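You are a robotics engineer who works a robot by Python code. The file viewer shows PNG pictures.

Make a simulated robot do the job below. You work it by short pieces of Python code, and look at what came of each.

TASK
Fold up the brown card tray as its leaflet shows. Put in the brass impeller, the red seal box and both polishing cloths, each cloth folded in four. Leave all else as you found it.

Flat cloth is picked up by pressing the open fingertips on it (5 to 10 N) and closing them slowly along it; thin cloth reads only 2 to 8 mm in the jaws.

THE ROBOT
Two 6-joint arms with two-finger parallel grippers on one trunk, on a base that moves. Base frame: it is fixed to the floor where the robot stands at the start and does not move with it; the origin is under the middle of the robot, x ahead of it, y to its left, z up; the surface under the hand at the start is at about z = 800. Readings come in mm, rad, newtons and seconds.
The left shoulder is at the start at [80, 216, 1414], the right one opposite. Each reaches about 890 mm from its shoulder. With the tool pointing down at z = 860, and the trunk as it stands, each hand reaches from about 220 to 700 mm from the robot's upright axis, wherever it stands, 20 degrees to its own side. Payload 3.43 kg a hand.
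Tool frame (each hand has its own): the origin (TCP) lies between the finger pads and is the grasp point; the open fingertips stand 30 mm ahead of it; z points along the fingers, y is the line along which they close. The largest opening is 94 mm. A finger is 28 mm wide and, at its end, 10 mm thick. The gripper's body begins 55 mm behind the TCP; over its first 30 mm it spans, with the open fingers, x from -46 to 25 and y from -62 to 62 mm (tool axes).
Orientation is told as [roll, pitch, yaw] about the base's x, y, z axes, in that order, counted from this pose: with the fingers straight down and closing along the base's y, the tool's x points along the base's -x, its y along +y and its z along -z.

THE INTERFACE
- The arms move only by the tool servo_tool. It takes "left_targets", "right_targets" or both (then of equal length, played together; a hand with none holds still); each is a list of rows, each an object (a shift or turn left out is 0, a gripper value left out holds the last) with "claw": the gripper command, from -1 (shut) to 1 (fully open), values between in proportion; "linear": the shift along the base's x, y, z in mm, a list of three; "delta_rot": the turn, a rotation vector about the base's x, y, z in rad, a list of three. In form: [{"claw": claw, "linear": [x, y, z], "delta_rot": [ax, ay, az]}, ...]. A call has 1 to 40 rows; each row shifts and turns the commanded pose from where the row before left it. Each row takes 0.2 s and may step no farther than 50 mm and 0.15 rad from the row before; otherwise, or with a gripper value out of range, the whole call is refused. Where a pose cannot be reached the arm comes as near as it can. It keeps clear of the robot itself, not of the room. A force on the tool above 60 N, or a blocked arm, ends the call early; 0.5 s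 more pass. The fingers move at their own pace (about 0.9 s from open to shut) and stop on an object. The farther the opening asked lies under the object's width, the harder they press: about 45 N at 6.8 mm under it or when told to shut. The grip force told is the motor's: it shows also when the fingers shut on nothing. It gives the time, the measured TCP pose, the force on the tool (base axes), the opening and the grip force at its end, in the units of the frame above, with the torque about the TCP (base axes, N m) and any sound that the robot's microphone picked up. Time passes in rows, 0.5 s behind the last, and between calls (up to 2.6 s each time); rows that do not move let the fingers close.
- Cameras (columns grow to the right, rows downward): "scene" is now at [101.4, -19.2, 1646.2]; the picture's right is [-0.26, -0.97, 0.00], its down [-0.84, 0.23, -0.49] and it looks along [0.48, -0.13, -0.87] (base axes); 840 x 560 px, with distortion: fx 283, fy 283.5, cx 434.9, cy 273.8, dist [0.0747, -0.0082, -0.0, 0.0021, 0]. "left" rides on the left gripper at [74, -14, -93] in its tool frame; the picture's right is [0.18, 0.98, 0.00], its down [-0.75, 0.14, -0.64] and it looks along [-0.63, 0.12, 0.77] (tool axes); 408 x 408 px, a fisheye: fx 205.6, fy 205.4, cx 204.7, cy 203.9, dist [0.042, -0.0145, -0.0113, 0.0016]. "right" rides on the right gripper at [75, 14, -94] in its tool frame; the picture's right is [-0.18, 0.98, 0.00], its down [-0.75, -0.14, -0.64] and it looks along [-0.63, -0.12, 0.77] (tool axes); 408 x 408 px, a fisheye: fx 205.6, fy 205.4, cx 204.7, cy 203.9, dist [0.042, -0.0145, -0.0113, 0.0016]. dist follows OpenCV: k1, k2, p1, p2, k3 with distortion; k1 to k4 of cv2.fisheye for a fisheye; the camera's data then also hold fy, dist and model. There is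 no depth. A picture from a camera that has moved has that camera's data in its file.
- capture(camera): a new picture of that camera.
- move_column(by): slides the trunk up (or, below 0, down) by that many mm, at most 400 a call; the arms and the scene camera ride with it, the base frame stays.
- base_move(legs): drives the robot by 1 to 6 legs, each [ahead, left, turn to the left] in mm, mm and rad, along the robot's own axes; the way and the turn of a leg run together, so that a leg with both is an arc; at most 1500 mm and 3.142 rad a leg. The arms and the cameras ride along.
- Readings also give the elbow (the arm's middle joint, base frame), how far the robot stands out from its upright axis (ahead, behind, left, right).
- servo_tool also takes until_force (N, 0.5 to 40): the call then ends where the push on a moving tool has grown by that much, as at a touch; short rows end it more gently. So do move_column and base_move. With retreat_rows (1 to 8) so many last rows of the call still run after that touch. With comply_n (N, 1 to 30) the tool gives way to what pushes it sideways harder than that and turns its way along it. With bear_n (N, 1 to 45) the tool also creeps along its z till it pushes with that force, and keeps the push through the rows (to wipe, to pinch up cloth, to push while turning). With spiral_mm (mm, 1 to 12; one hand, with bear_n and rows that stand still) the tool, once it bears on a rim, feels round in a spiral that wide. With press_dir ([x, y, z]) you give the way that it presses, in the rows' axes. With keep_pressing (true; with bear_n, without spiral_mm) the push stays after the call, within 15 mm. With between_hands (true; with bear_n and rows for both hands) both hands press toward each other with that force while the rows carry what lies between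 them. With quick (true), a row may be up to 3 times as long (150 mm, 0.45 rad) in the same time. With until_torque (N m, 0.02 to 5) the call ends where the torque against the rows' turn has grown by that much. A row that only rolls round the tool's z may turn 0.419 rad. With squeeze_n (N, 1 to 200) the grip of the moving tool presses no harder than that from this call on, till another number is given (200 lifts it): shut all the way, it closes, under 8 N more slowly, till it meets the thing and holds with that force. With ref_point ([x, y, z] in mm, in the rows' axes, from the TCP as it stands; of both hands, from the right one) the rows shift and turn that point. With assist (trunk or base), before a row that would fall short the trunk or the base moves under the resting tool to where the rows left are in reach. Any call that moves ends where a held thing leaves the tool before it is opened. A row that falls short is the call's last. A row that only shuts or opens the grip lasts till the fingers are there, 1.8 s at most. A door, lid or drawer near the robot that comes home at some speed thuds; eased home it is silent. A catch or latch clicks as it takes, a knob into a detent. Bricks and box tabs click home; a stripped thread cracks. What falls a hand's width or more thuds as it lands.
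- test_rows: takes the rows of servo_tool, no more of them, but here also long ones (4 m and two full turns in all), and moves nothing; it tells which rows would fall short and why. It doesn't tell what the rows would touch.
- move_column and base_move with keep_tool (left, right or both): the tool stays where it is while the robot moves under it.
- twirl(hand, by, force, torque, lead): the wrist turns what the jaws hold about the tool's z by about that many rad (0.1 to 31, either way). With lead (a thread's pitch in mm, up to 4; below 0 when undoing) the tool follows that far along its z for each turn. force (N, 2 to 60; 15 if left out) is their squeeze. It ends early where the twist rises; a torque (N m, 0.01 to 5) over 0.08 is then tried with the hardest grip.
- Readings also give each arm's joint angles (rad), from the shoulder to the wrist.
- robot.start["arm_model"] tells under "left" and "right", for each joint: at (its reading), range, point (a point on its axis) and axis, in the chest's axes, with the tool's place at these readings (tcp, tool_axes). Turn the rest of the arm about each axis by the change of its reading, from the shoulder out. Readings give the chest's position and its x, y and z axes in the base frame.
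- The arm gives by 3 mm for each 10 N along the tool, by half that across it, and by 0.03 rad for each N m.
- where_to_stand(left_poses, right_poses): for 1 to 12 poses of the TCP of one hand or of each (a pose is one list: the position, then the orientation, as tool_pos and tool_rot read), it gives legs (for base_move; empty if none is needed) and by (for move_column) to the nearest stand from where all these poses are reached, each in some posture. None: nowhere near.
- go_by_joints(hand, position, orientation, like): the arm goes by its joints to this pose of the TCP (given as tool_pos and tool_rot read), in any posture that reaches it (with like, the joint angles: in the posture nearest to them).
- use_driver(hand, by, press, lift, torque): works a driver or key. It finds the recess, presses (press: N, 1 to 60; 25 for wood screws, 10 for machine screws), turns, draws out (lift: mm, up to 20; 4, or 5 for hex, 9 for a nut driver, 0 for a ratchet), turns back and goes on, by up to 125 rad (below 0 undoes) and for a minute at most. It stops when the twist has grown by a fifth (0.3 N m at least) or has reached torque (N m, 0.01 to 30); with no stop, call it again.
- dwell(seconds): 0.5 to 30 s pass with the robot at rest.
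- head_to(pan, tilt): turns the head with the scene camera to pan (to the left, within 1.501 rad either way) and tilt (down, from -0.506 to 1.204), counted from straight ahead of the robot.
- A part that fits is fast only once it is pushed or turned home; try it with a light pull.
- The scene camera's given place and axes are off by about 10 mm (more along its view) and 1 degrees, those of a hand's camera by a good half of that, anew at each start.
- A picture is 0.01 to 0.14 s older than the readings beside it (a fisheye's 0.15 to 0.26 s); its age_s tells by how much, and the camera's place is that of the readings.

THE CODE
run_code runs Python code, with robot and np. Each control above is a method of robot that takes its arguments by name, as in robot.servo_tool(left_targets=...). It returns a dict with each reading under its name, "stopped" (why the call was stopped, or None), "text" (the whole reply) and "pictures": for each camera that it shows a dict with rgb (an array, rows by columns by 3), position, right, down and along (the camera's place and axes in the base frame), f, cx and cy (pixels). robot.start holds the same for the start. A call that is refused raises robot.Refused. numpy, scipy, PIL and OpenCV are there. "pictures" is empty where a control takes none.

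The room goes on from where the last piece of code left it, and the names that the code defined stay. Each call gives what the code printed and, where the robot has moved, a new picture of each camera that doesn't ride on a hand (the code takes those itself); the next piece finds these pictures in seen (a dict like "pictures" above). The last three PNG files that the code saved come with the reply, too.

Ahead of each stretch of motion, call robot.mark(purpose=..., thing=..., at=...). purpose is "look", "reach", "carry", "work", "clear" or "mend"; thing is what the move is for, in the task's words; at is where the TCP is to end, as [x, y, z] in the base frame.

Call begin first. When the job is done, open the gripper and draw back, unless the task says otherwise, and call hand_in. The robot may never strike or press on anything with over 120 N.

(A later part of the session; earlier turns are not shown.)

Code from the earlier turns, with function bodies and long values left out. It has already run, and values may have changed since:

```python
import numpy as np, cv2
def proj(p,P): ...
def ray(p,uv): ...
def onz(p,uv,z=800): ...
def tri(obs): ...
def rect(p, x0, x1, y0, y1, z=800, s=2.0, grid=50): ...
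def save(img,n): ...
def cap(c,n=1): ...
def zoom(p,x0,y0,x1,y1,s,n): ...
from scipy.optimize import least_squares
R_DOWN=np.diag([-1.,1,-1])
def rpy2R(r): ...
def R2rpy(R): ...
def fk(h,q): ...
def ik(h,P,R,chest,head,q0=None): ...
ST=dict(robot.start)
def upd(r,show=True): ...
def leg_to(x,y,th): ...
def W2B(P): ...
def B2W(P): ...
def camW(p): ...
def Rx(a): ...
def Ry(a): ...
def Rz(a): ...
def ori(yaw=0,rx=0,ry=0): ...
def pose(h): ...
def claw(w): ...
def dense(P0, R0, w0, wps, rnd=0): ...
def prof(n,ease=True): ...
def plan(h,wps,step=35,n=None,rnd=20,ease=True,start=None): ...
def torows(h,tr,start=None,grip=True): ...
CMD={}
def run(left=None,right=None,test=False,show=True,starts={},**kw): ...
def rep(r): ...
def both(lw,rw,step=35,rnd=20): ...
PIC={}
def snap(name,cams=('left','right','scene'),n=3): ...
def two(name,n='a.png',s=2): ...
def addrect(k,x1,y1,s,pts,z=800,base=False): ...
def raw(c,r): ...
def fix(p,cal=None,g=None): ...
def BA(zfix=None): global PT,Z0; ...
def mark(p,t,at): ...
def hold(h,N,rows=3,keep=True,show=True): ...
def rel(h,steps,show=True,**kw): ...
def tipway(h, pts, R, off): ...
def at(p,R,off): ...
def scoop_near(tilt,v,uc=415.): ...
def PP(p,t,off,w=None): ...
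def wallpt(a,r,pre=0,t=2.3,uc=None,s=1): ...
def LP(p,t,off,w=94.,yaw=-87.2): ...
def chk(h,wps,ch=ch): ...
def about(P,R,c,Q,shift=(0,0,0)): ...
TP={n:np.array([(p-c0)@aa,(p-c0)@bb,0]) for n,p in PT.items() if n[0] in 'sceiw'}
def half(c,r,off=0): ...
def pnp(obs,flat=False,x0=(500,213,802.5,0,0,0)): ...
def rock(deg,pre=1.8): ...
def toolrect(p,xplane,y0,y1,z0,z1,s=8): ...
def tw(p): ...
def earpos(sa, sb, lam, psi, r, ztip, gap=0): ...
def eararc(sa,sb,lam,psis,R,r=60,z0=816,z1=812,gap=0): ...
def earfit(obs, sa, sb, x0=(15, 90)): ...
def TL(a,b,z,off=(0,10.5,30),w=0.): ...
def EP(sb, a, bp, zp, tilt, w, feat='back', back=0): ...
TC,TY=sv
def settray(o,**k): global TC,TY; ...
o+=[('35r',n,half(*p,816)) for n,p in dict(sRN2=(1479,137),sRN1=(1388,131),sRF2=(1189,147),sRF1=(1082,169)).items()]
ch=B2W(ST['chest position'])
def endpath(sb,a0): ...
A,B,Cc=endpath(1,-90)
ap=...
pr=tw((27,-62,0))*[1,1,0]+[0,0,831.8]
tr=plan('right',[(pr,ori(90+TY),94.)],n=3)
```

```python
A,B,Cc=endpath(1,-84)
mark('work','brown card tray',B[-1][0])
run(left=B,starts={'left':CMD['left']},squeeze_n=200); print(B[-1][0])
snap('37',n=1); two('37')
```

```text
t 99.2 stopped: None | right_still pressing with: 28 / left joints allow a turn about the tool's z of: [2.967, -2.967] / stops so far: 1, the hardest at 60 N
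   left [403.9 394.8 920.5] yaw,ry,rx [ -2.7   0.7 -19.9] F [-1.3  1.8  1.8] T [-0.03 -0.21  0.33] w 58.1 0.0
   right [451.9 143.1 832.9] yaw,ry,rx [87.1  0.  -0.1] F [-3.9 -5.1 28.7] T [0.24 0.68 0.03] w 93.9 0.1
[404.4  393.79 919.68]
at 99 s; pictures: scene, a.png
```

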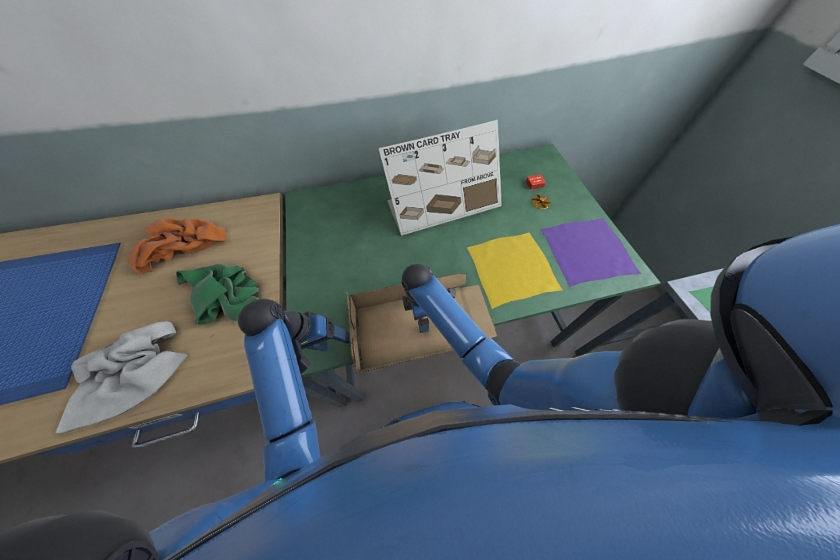

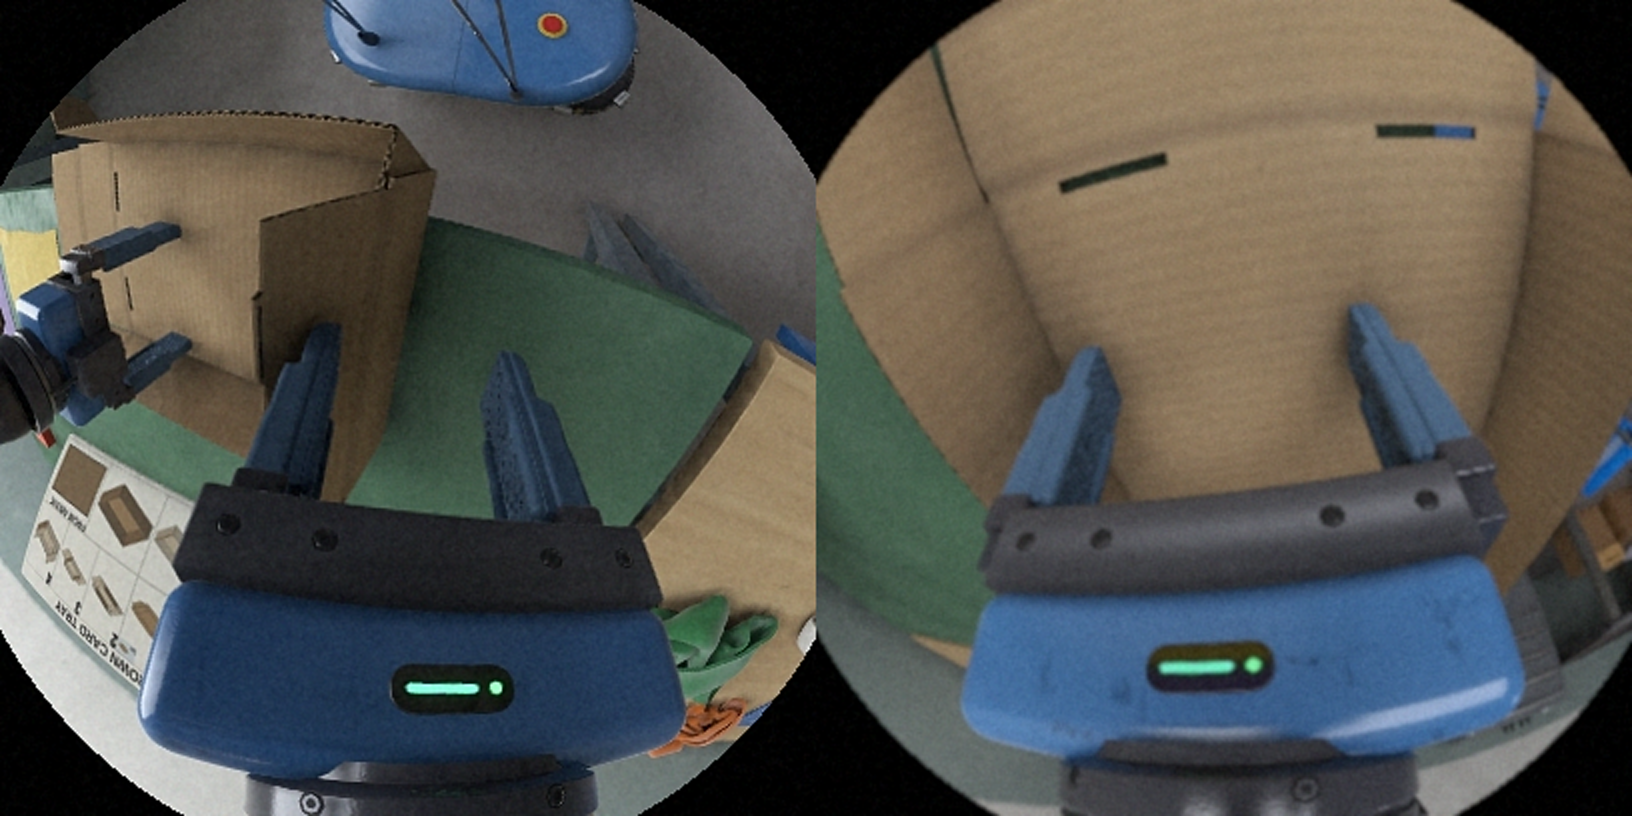

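```python
def side(p,sb,a=-95,b0=-90,b1=70,z0=-10,z1=140,s=6):
    bs=b0+(np.arange(int((b1-b0)*s))+.5)/s; zs=z1-(np.arange(int((z1-z0)*s))+.5)/s
    Bp,Z=np.meshgrid(bs,zs); X=np.c_[np.full(Bp.size,a),sb*(143+Bp.ravel()),Z.ravel()-2.5]@Rz(TY).T+TC
    uv=proj(fix(p),X).astype(np.float32); img=cv2.remap(p['rgb'],uv[:,0].reshape(Bp.shape),uv[:,1].reshape(Bp.shape),cv2.INTER_CUBIC)
    img=(255*(img/255.)**.7).astype(np.uint8); ov=img.copy()
    for b in range(b0,b1,10): cv2.line(ov,(int((b-b0)*s),0),(int((b-b0)*s),img.shape[0]),(255,255,255),1)
    for z in range(z0,z1,10): cv2.line(ov,(0,int((z1-z)*s)),(img.shape[1],int((z1-z)*s)),(255,255,255),1)
    img=cv2.addWeighted(img,.7,ov,.3,0)
    for b in range(b0,b1,10): cv2.putText(img,str(b),(int((b-b0)*s)+2,12),0,.45,(0,255,255),1)
    for z in range(z0,z1,10): cv2.putText(img,str(z),(2,int((z1-z)*s)-2),0,.45,(0,255,255),1)
    return img
settray([('37r',n,half(*p,816)) for n,p in dict(sRN2=(1475,133),sRN1=(1377,131),sRF2=(1166,159),sRF1=(1061,188)).items()]+[('36l',n,half(*p)) for n,p in dict(sLN2=(245,287),sLN1=(247,337)).items()])
save(side(PIC['37l'],1),'a.png')
```

```text
tray [427.93 205.57 802.79  -2.86   0.     0.01] rms 0.91
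at 99 s; pictures: a.png
```

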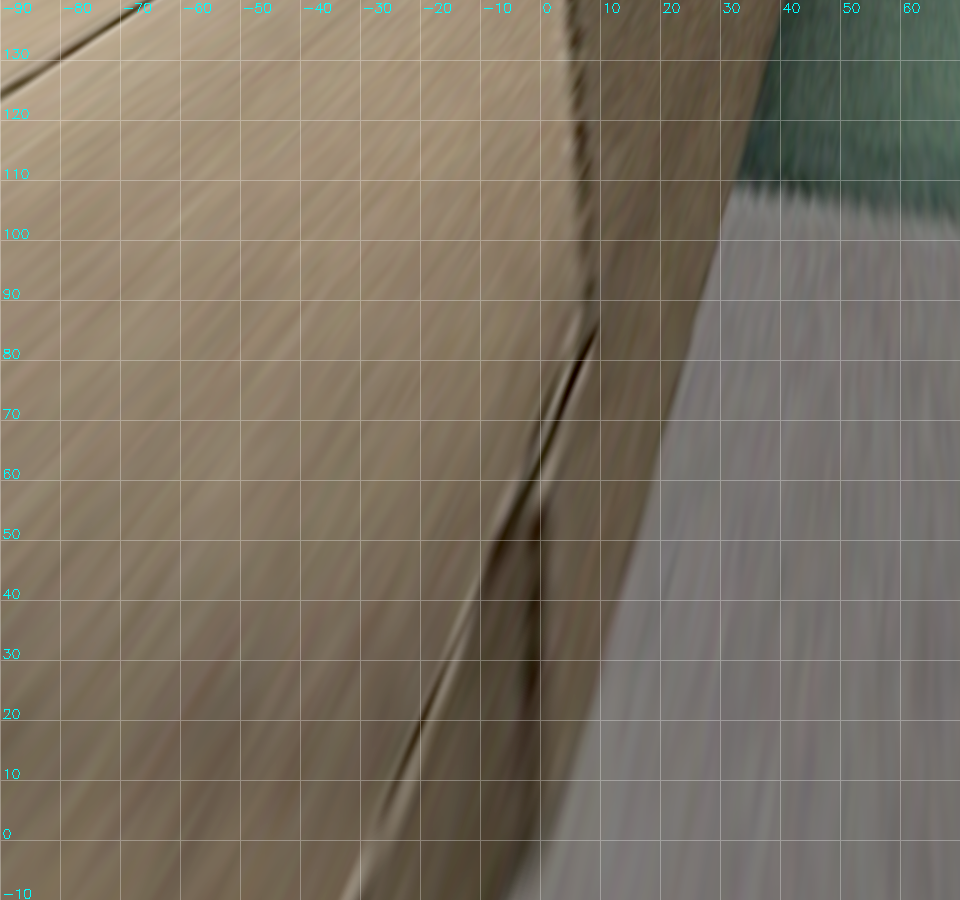

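```python
def chain(tb,ts):
    tb,ts=np.radians([tb,ts]); e=lambda t:np.array([np.cos(t),np.sin(t)])
    p0=np.array([0,1.3]);p1=p0+64*e(tb);p2=p1+5.7*e(tb+ts/2);p3=p2+62.5*e(tb+ts); return p0,p1,p2,p3
def endfit(obs,sb,x0=(80,40)):
    def pt(x,i,a):
        q=chain(*x)[i]; return tw((a,sb*(143+q[0]),q[1]-2.5))
    s=least_squares(lambda x:np.concatenate([proj(fix(PIC[k]),pt(x,i,a))[0]-uv for k,i,a,uv in obs]),x0)
    print('outer',s.x[0].round(1),'spine',s.x[1].round(1),'rms',np.sqrt(np.mean(s.fun**2)).round(2),np.array(chain(*s.x)).round(1).tolist()); return s.x
endfit([('37l',1,-98,half(435,172)),('37l',3,-91.5,half(261,221))],1)
zoom(PIC['37l'],100,40,260,220,6,'a.png')
```

```text
outer 75.0 spine 40.2 rms 4.85 [[0.0, 1.3], [16.6, 63.1], [16.1, 68.8], [-10.5, 125.4]]
at 99 s; pictures: a.png
```

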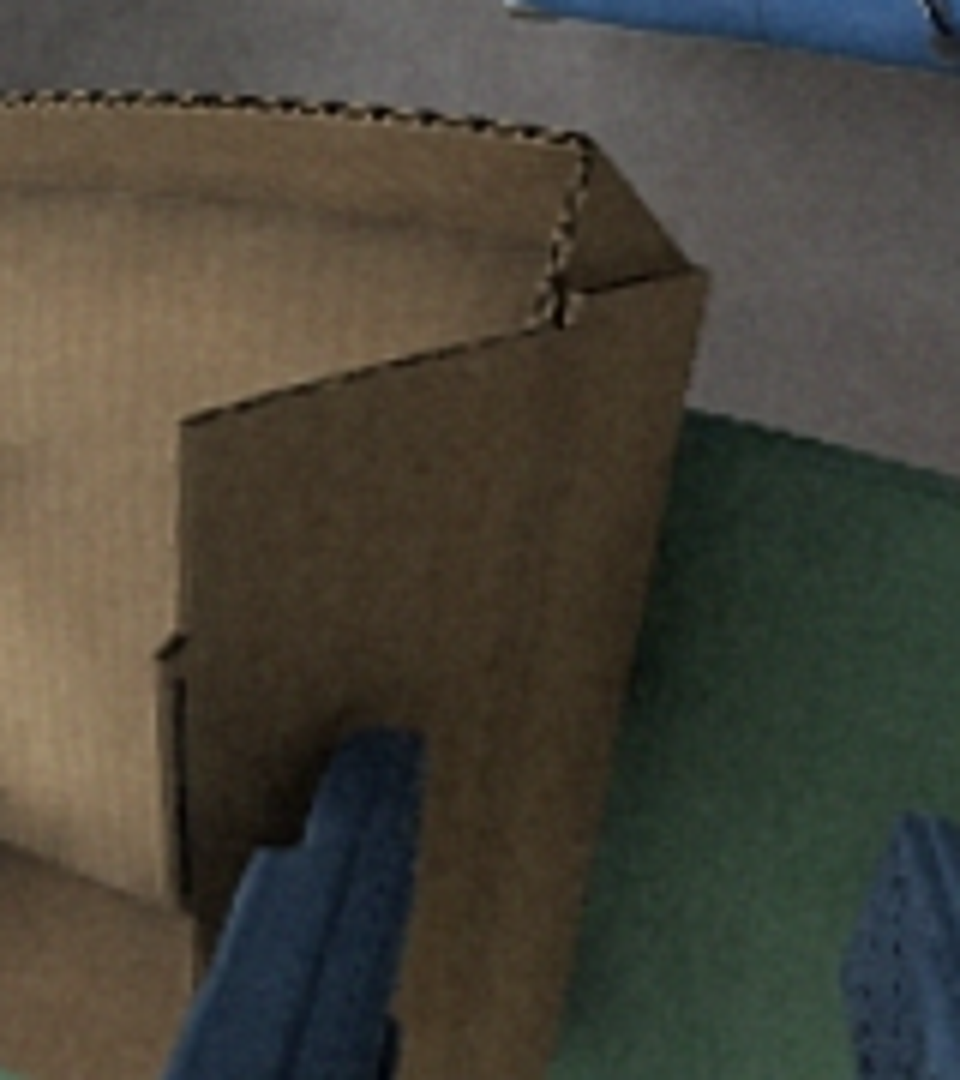

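```python
endfit([('37l',1,-98,np.array([195.8,88.8])),('37l',3,-91.5,half(261,221))],1)
mark('work','brown card tray',Cc[-1][0])
Cc=[EP(1,*x) for x in [(-20,-19,99,20,58),(-9,-31,90,20,58),(-3,-39,79,20,56)]]
run(left=Cc,starts={'left':CMD['left']}); print(Cc[-1][0])
snap('38',n=1); two('38'); zoom(PIC['38l'],60,20,300,260,5,'b.png')
```

```text
outer 87.5 spine 10.8 rms 2.13 [[0.0, 1.3], [2.8, 65.2], [2.6, 70.9], [-6.4, 132.8]]
t 100.3 stopped: None | right_still pressing with: 28 / left joints allow a turn about the tool's z of: [2.967, -2.967] / stops so far: 1, the hardest at 60 N
   left [430.7 356.6 896.1] yaw,ry,rx [ -3.2   0.9 -20.3] F [-5.5  3.2  4.1] T [-0.35  0.    0.22] w 55.1 0.1
   right [451.9 143.1 832.9] yaw,ry,rx [87.1  0.  -0.1] F [-2.  -5.1 27.3] T [0.23 0.72 0.04] w 93.9 0.1
[432.44 355.97 894.02]
at 100 s; pictures: scene, a.png, b.png
```

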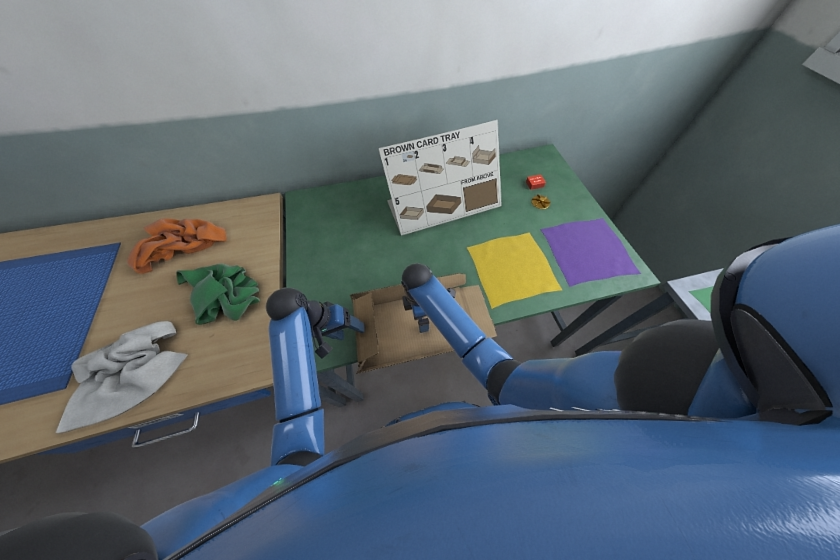

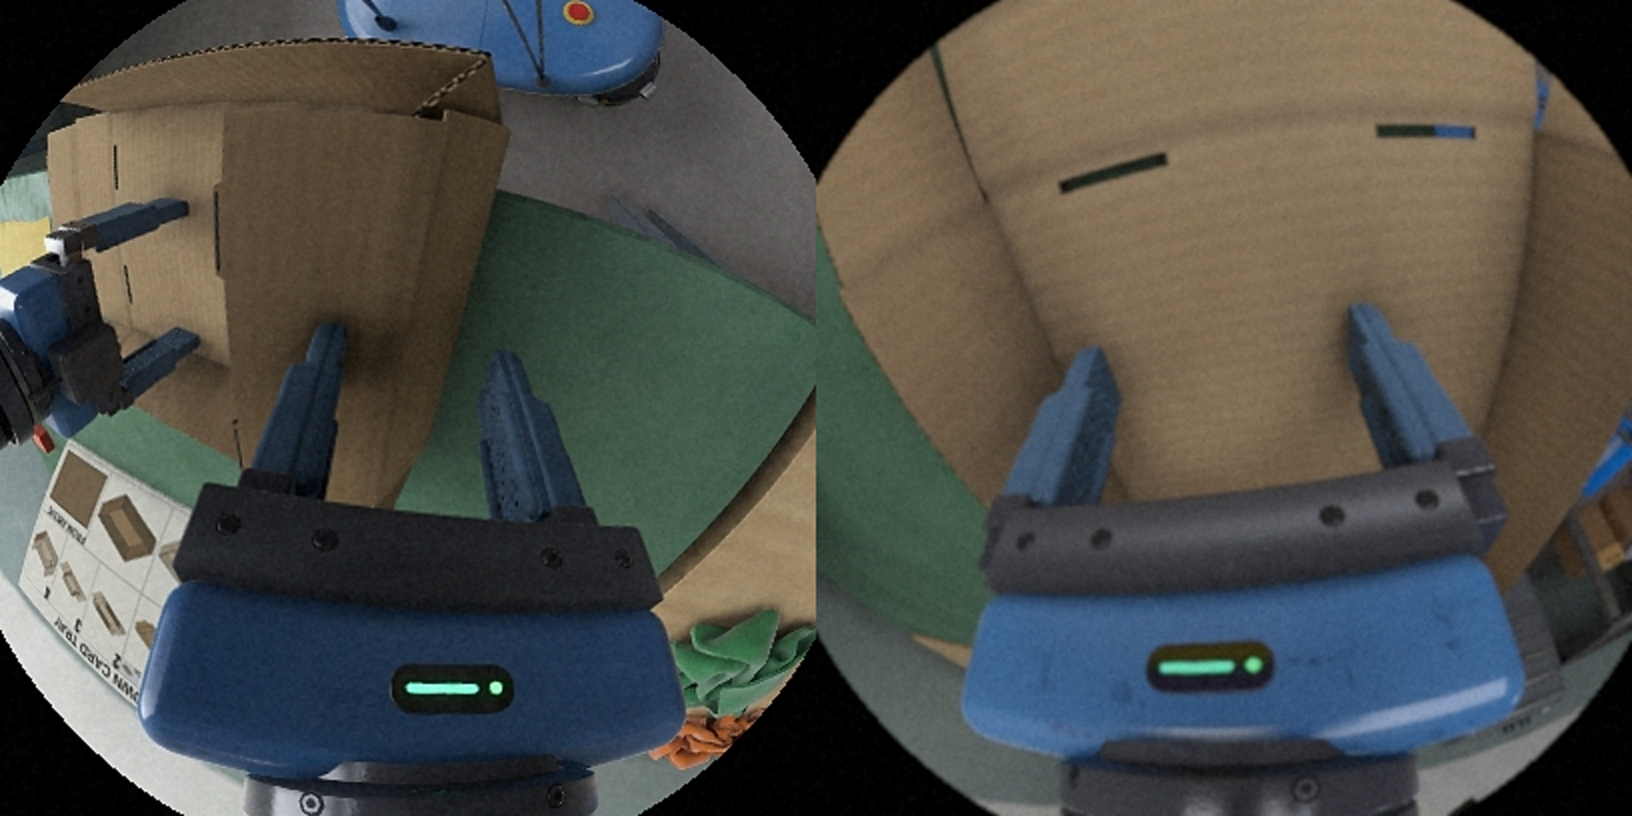

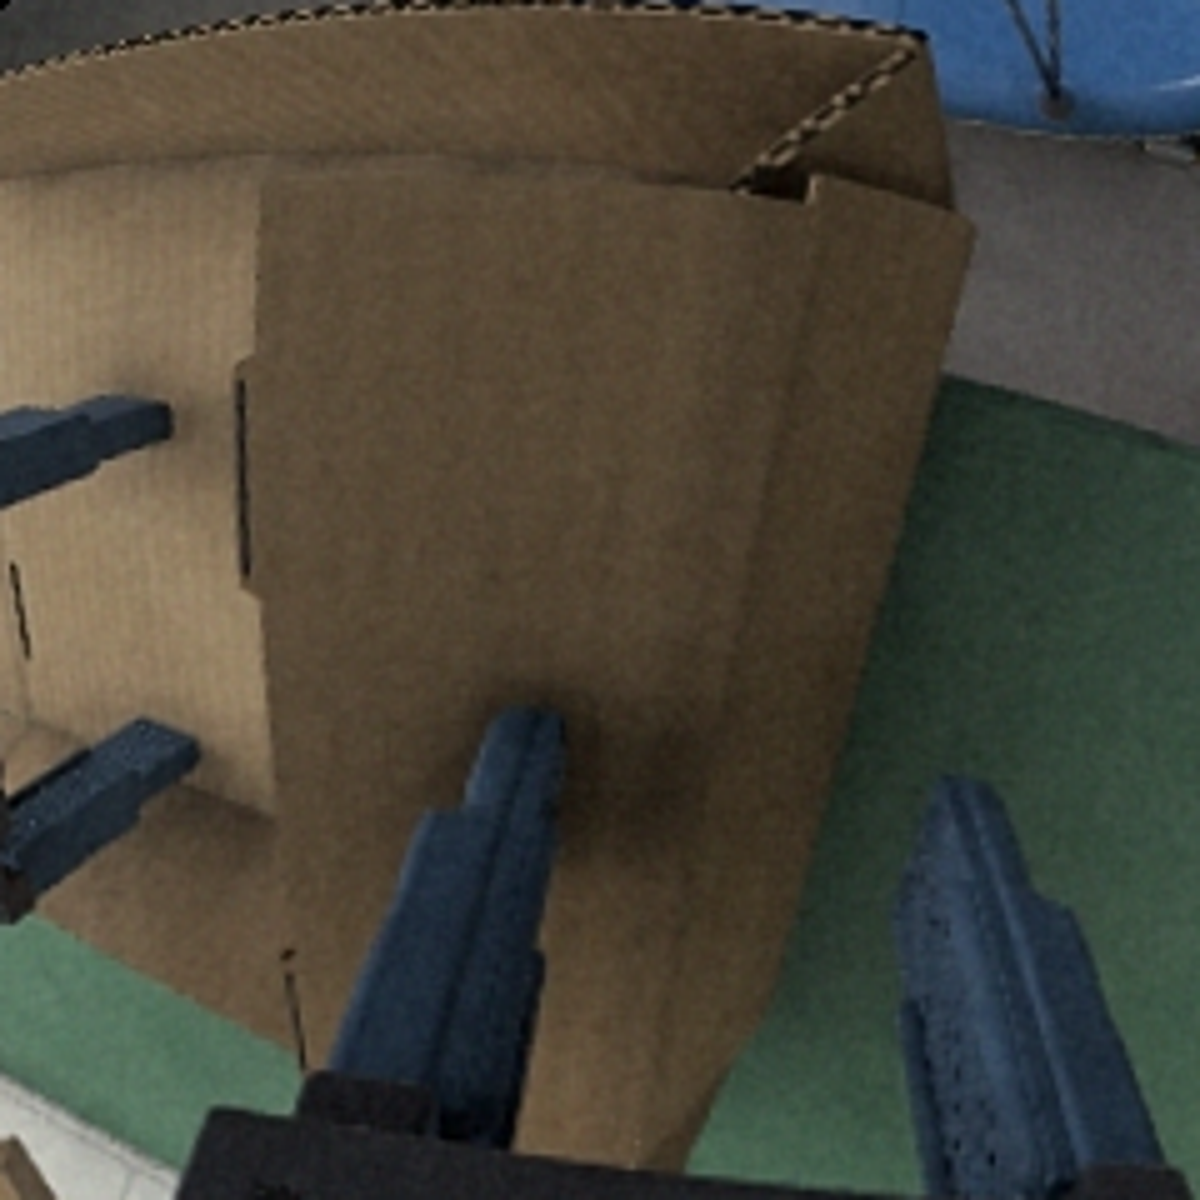

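```python
z5=lambda c,r:np.array([60+(c+.5)/5-.5,20+(r+.5)/5-.5])
endfit([('38l',1,-98,z5(812,175)),('38l',3,-91.5,z5(265,178)),('38l',0,-98,z5(972,225))],1,(100,50))
earfit([('38l',(0,62),z5(925,33)),('38l',(35,58),z5(740,187))],-1,1,(20,110))
P,R=pose('left'); w=ST['left_width']
def tf(X,sb): q=Rz(-TY)@(X-TC); return np.array([q[0],sb*q[1]-143,X[2]-800])
def tips(h,sb):
    P,R=pose(h); w=ST[h+'_width']
    print('I back',tf(P+R@[0,-sb*(w/2+10.5),30],sb).round(1),'I pad',tf(P+R@[0,-sb*w/2,30],sb).round(1),'O pad',tf(P+R@[0,sb*w/2,30],sb).round(1))
tips('left',1)
zoom(PIC['38s'],320,270,440,390,8,'a.png')
```

```text
outer 100.2 spine 56.6 rms 0.88 [[0.0, 1.3], [-11.4, 64.3], [-14.9, 68.7], [-72.4, 93.3]]
lean,ear [ 21.91 122.69] rms 2.06 tip [405.33 298.52 832.25]
I back [ -5.  -38.1  81.2] I pad [ -4.9 -28.3  77.5] O pad [-4.4 23.4 58.4]
at 100 s; pictures: a.png
```

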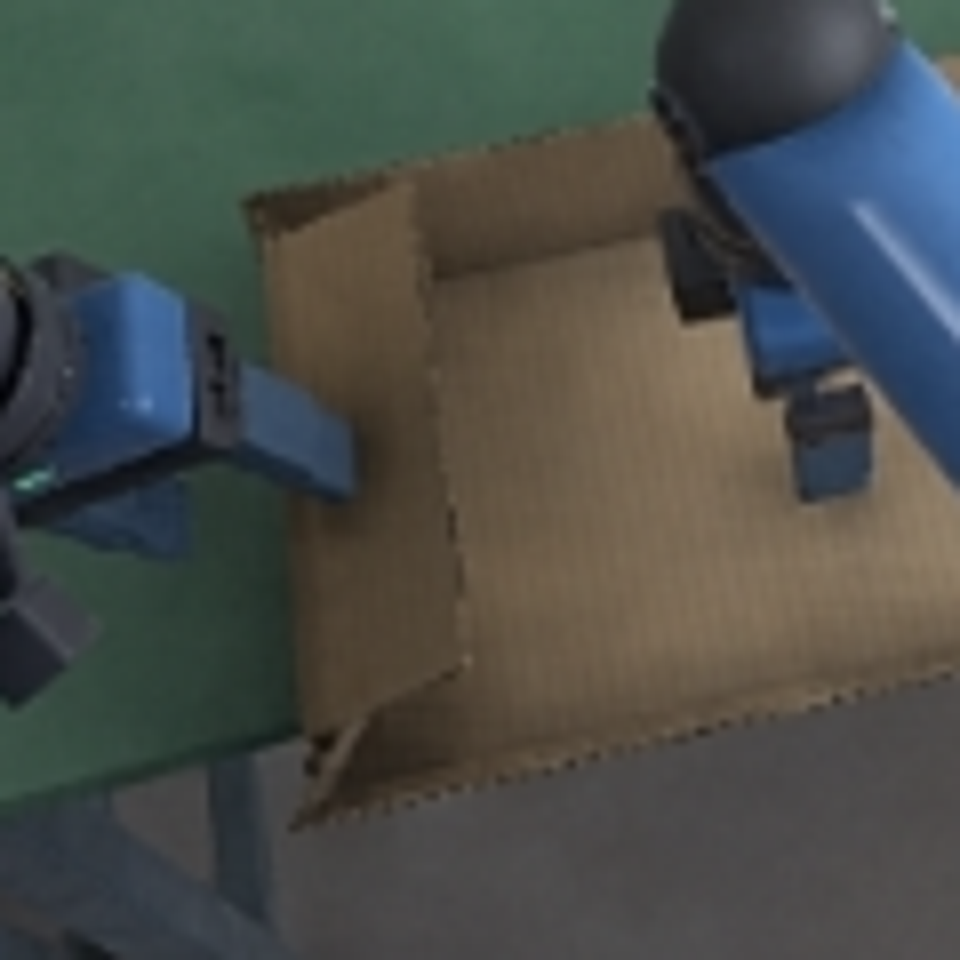

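```python
D=[EP(1,-3,-23,74,16,52,'pad'),EP(1,-3,-18.5,71.5,11,46,'pad'),EP(1,-3,-18.5,67,6,40,'pad')]
mark('work','brown card tray',D[-1][0])
run(left=D,starts={'left':CMD['left']}); tips('left',1)
snap('39',n=1); zoom(PIC['39l'],60,20,300,260,5,'b.png'); zoom(PIC['39s'],320,270,440,390,8,'a.png')
```

```text
t 101.3 stopped: None | right_still pressing with: 28 / left joints allow a turn about the tool's z of: [3.142, -2.793] / stops so far: 1, the hardest at 60 N
   left [431.5 351.6 899.8] yaw,ry,rx [-3.1  0.2 -6.7] F [-6.4 -1.1 11.2] T [-0.4  -0.15  0.05] w 40.8 1.0
   right [452.  143.  832.9] yaw,ry,rx [87.1  0.  -0. ] F [-0.9 -3.6 26.6] T [0.27 0.76 0.04] w 93.9 0.3
I back [ -3.8 -31.1  73.6] I pad [ -3.7 -20.7  72.4] O pad [-3.5 19.8 67.6]
at 101 s; pictures: scene, b.png, a.png
```

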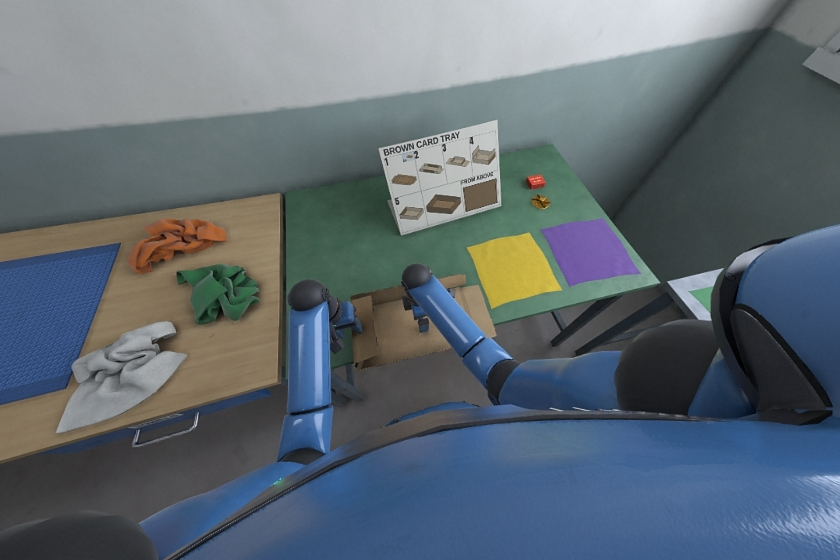

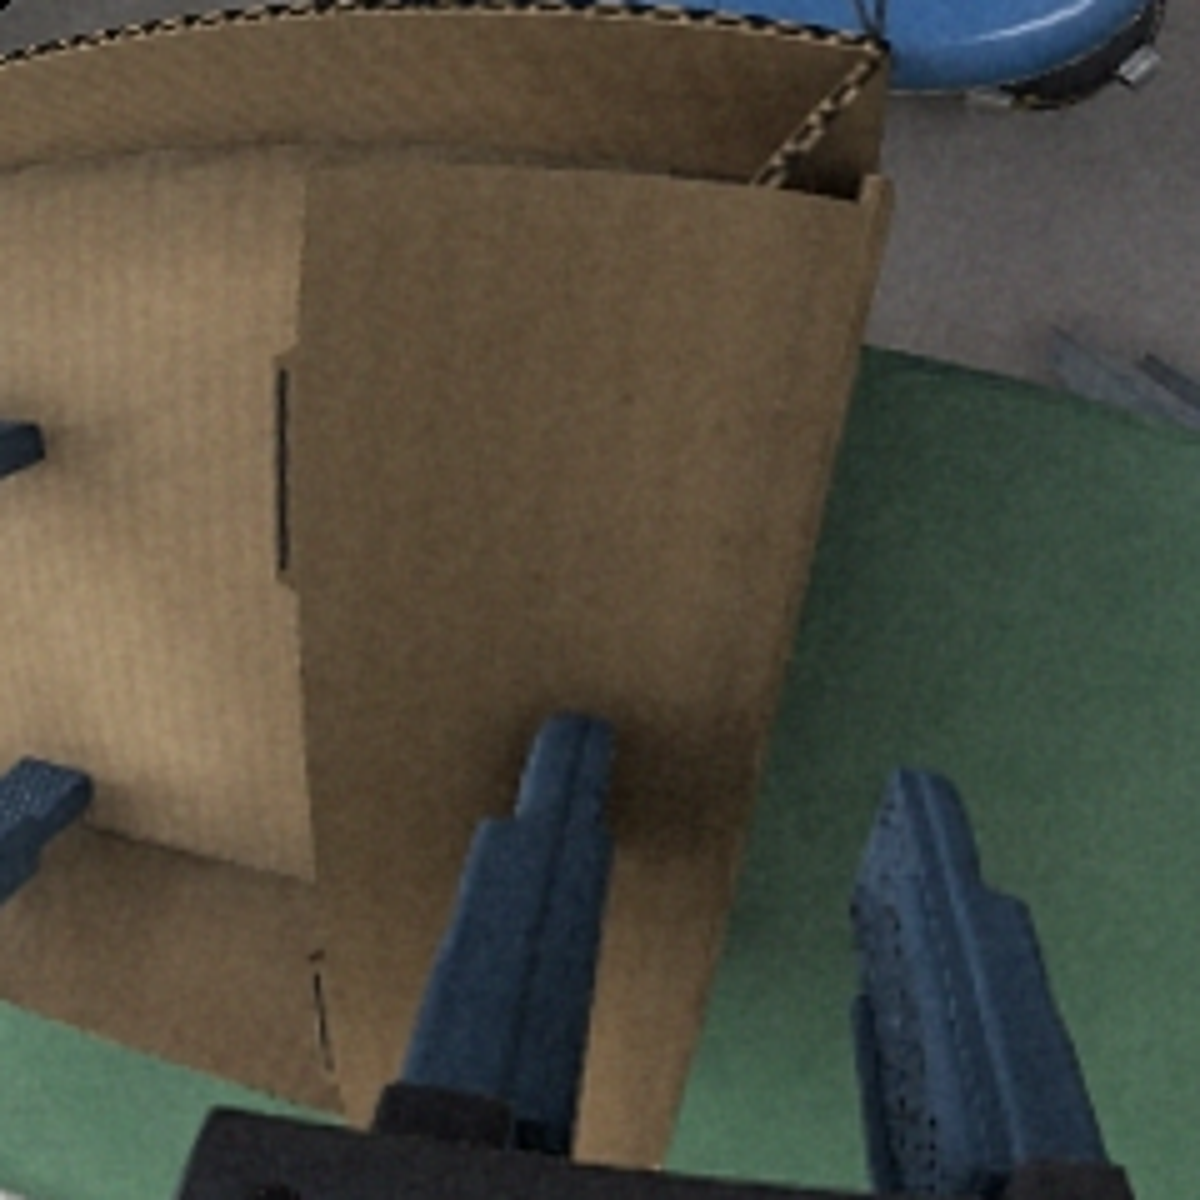

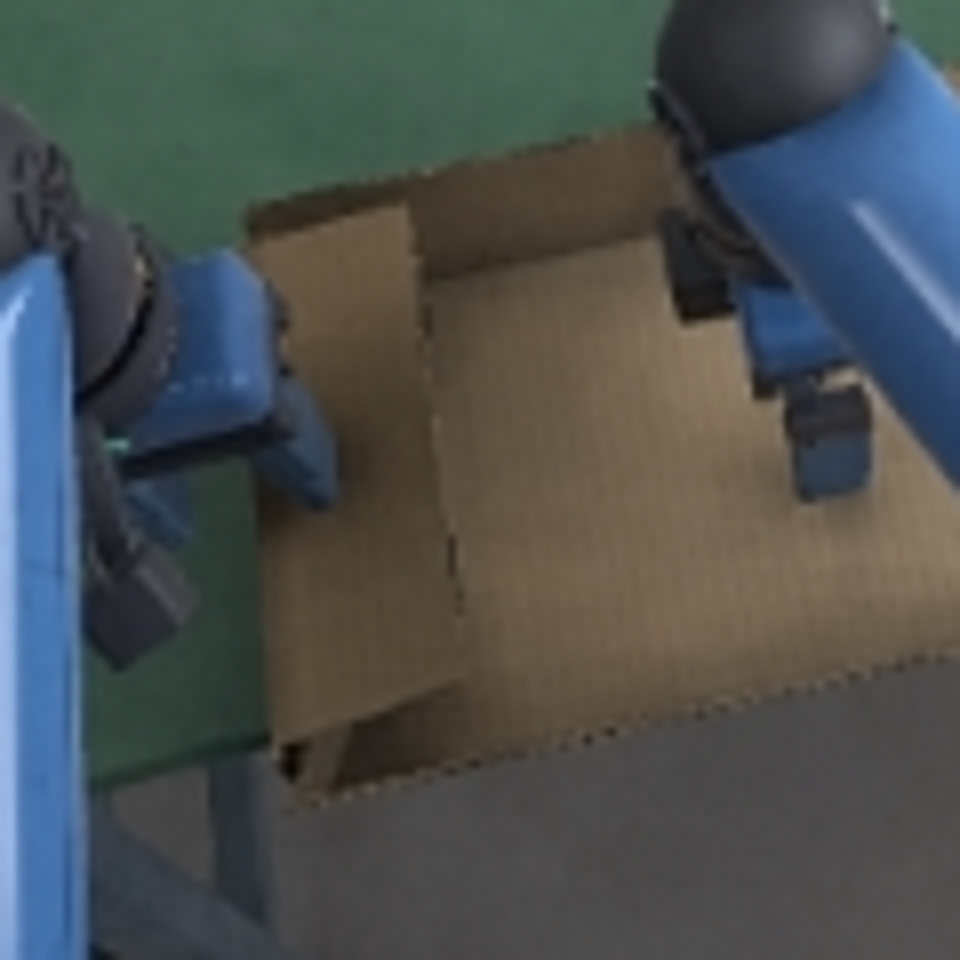

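```python
endfit([('39l',1,-98,z5(868,177)),('39l',3,-91.5,z5(309,170))],1,(92,80))
earfit([('39l',(0,62),z5(880,45)),('39l',(30,58),z5(762,180))],-1,1,(20,110))
```

```text
outer 91.6 spine 78.2 rms 1.13 [[0.0, 1.3], [-1.8, 65.3], [-5.5, 69.6], [-67.0, 80.7]]
lean,ear [ 19.05 117.15] rms 3.42 tip [411.34 305.93 830.1 ]
at 101 s; pictures: none, as the robot has not moved
```

```python
D=[EP(1,-5,-15.5,76,10,40,'pad'),EP(1,-6,-13.5,80,12,40,'pad')]
mark('work','brown card tray',D[-1][0])
run(left=D,starts={'left':CMD['left']}); tips('left',1)
snap('40',n=1); zoom(PIC['40l'],60,20,300,260,5,'b.png'); zoom(PIC['40s'],320,270,440,390,8,'a.png')
```

```text
t 102.1 stopped: None | right_still pressing with: 28 / left joints allow a turn about the tool's z of: [2.967, -2.793] / stops so far: 1, the hardest at 60 N
   left [431.1 361.4 906.7] yaw,ry,rx [ -2.8   0.2 -12. ] F [2.4 0.9 1.7] T [-0.2  -0.28  0.25] w 40.5 0.0
   right [452.  143.1 832.9] yaw,ry,rx [87.1  0.  -0.1] F [-4.3 -4.7 28.7] T [0.24 0.67 0.04] w 93.9 0.1
I back [ -4.4 -23.5  83.7] I pad [ -4.4 -13.2  81.6] O pad [-4.4 26.4 73.2]
at 102 s; pictures: scene, b.png, a.png
```

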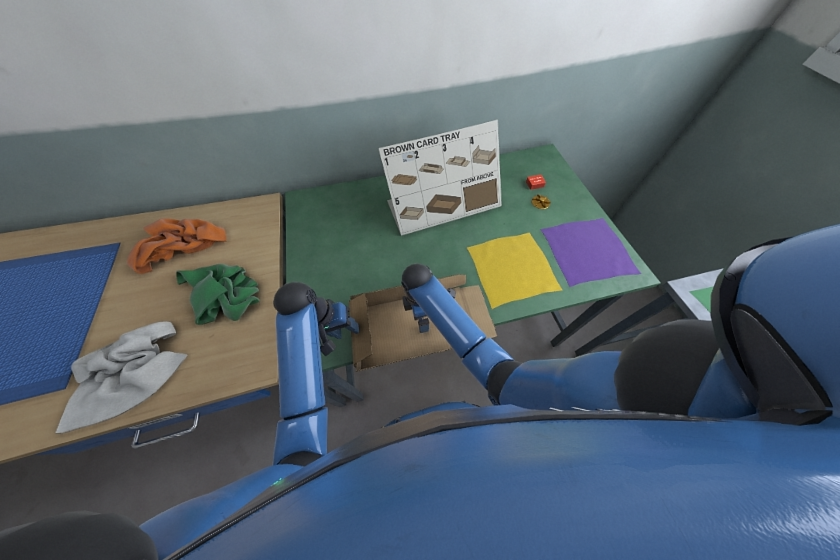

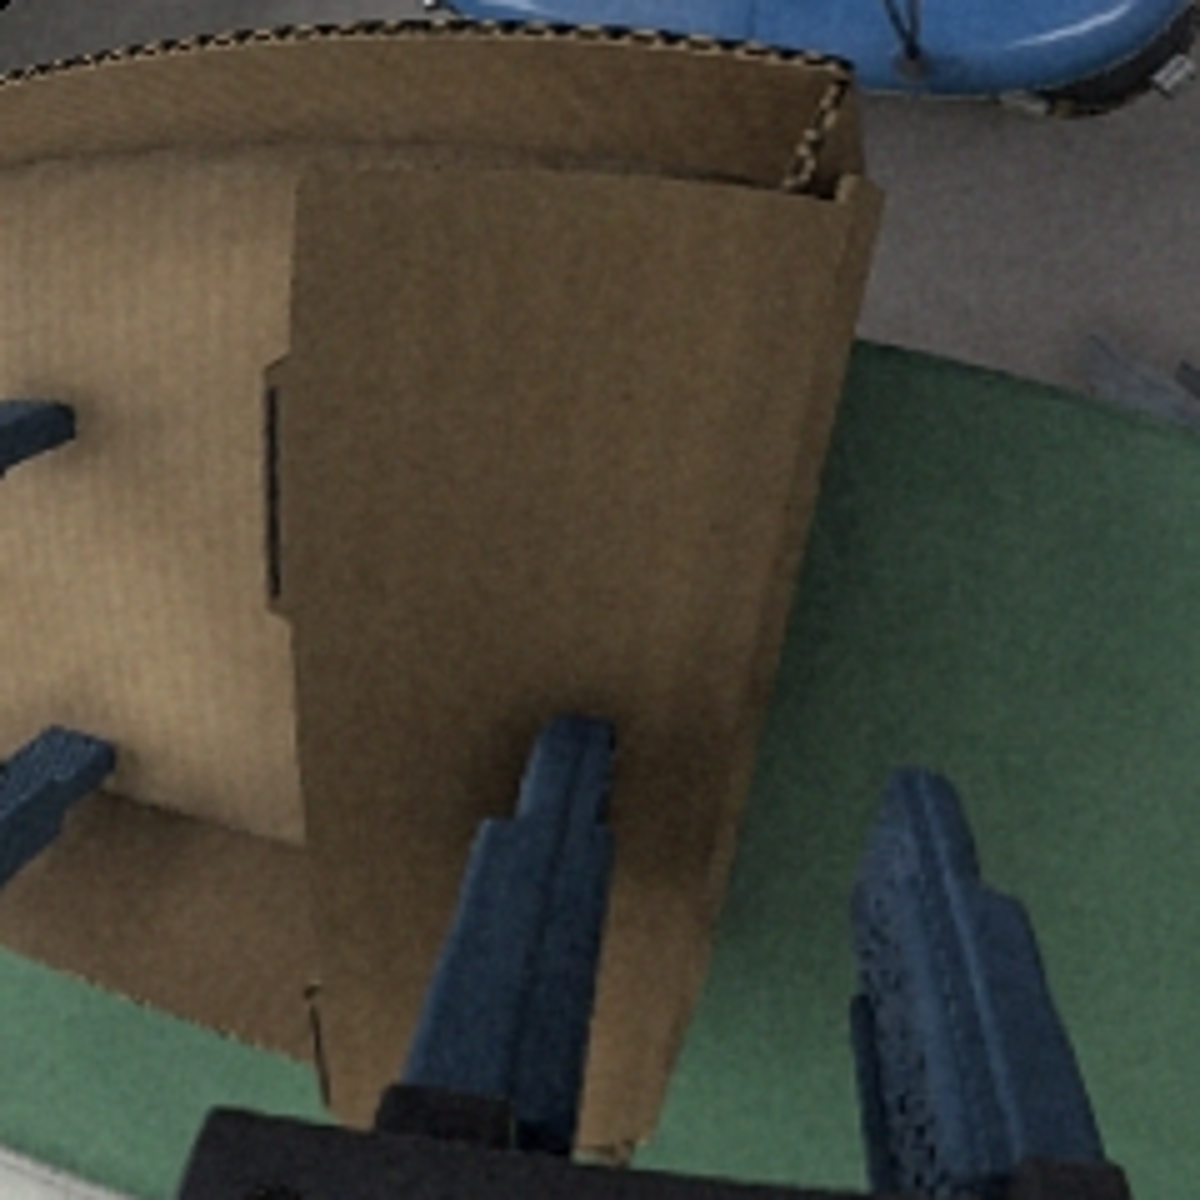

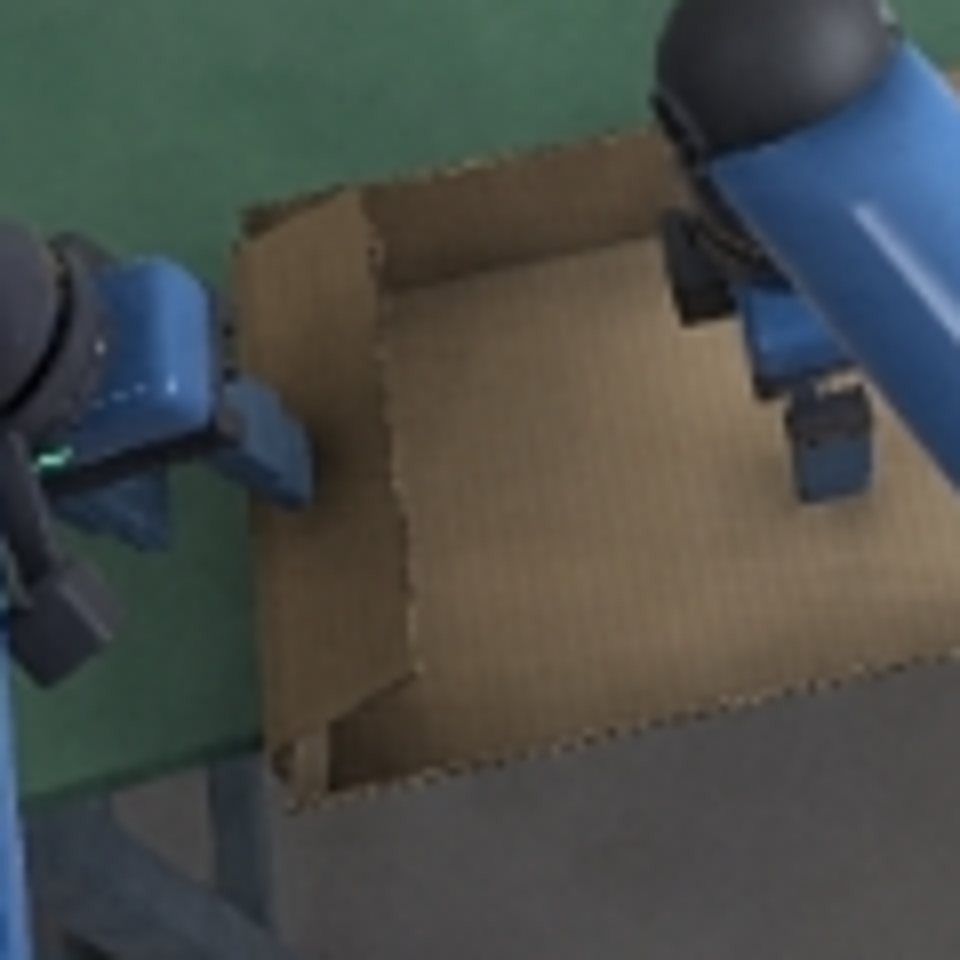

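```python
endfit([('40l',1,-98,z5(840,177)),('40l',3,-91.5,z5(300,172))],1,(92,60))
earfit([('40l',(0,62),z5(845,70)),('40l',(22,58.5),z5(792,185))],-1,1,(20,100))
print(proj(fix(PIC['40l']),tw((-98,143,-1))),z5(882,195))
```

```text
outer 90.0 spine 68.5 rms 0.83 [[0.0, 1.3], [0.0, 65.3], [-3.2, 70.0], [-61.3, 93.0]]
lean,ear [ 15.48 102.94] rms 2.27 tip [421.55 326.83 827.37]
[[235.11  58.16]] [236.   58.6]
at 102 s; pictures: none, as the robot has not moved
```

```python
D=[EP(1,-5,*x,'pad') for x in [(-19,83,12,42),(-25,84.5,11,44),(-27,78,7,42)]]
run(left=D+[EP(1,-5,*x,'pad') for x in [(-28,69,4,38)]],starts={'left':CMD['left']},show=False); tips('left',1)
D=[EP(1,-5,*x,'pad') for x in [(-28.5,60,2,35),(-28,50,0,32),(-27,40,0,29)]]
mark('work','brown card tray',D[-1][0])
run(left=D,starts={'left':CMD['left']},until_force=18); tips('left',1)
snap('41',n=1); zoom(PIC['41l'],60,0,300,240,5,'b.png'); zoom(PIC['41s'],320,270,440,390,8,'a.png')
```

```text
I back [ -5.1 -38.8  73.9] I pad [ -5.1 -28.4  73.1] O pad [-5.1  9.5 70.3]
t 104.9 stopped: stopped in row 3 (left hand): the force on the tool changed by as much as was asked; the commanded pose now lies on the row's line, as far along as the tool got | right_still pressing with: 28 / left joints allow a turn about the tool's z of: [3.142, -2.793] / stops so far: 1, the hardest at 60 N / stopped in row 3 (left hand): the force on the tool changed by as much as was asked; the commanded pose now lies on the row's line, as far along as the tool got
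   left [430.3 338.5 896.1] yaw,ry,rx [-3.2 -0.2 -1.9] F [-0.2  0.2  4.2] T [-0.   -0.13  0.24] w 28.8 0.0
   right [452.  143.1 832.9] yaw,ry,rx [87.1  0.  -0.1] F [-2.7 -3.9 27.5] T [0.24 0.7  0.02] w 93.9 0.0
I back [ -4.2 -36.   66.9] I pad [ -4.2 -25.5  66.6] O pad [-4.   3.3 65.6]
at 105 s; pictures: scene, b.png, a.png
```

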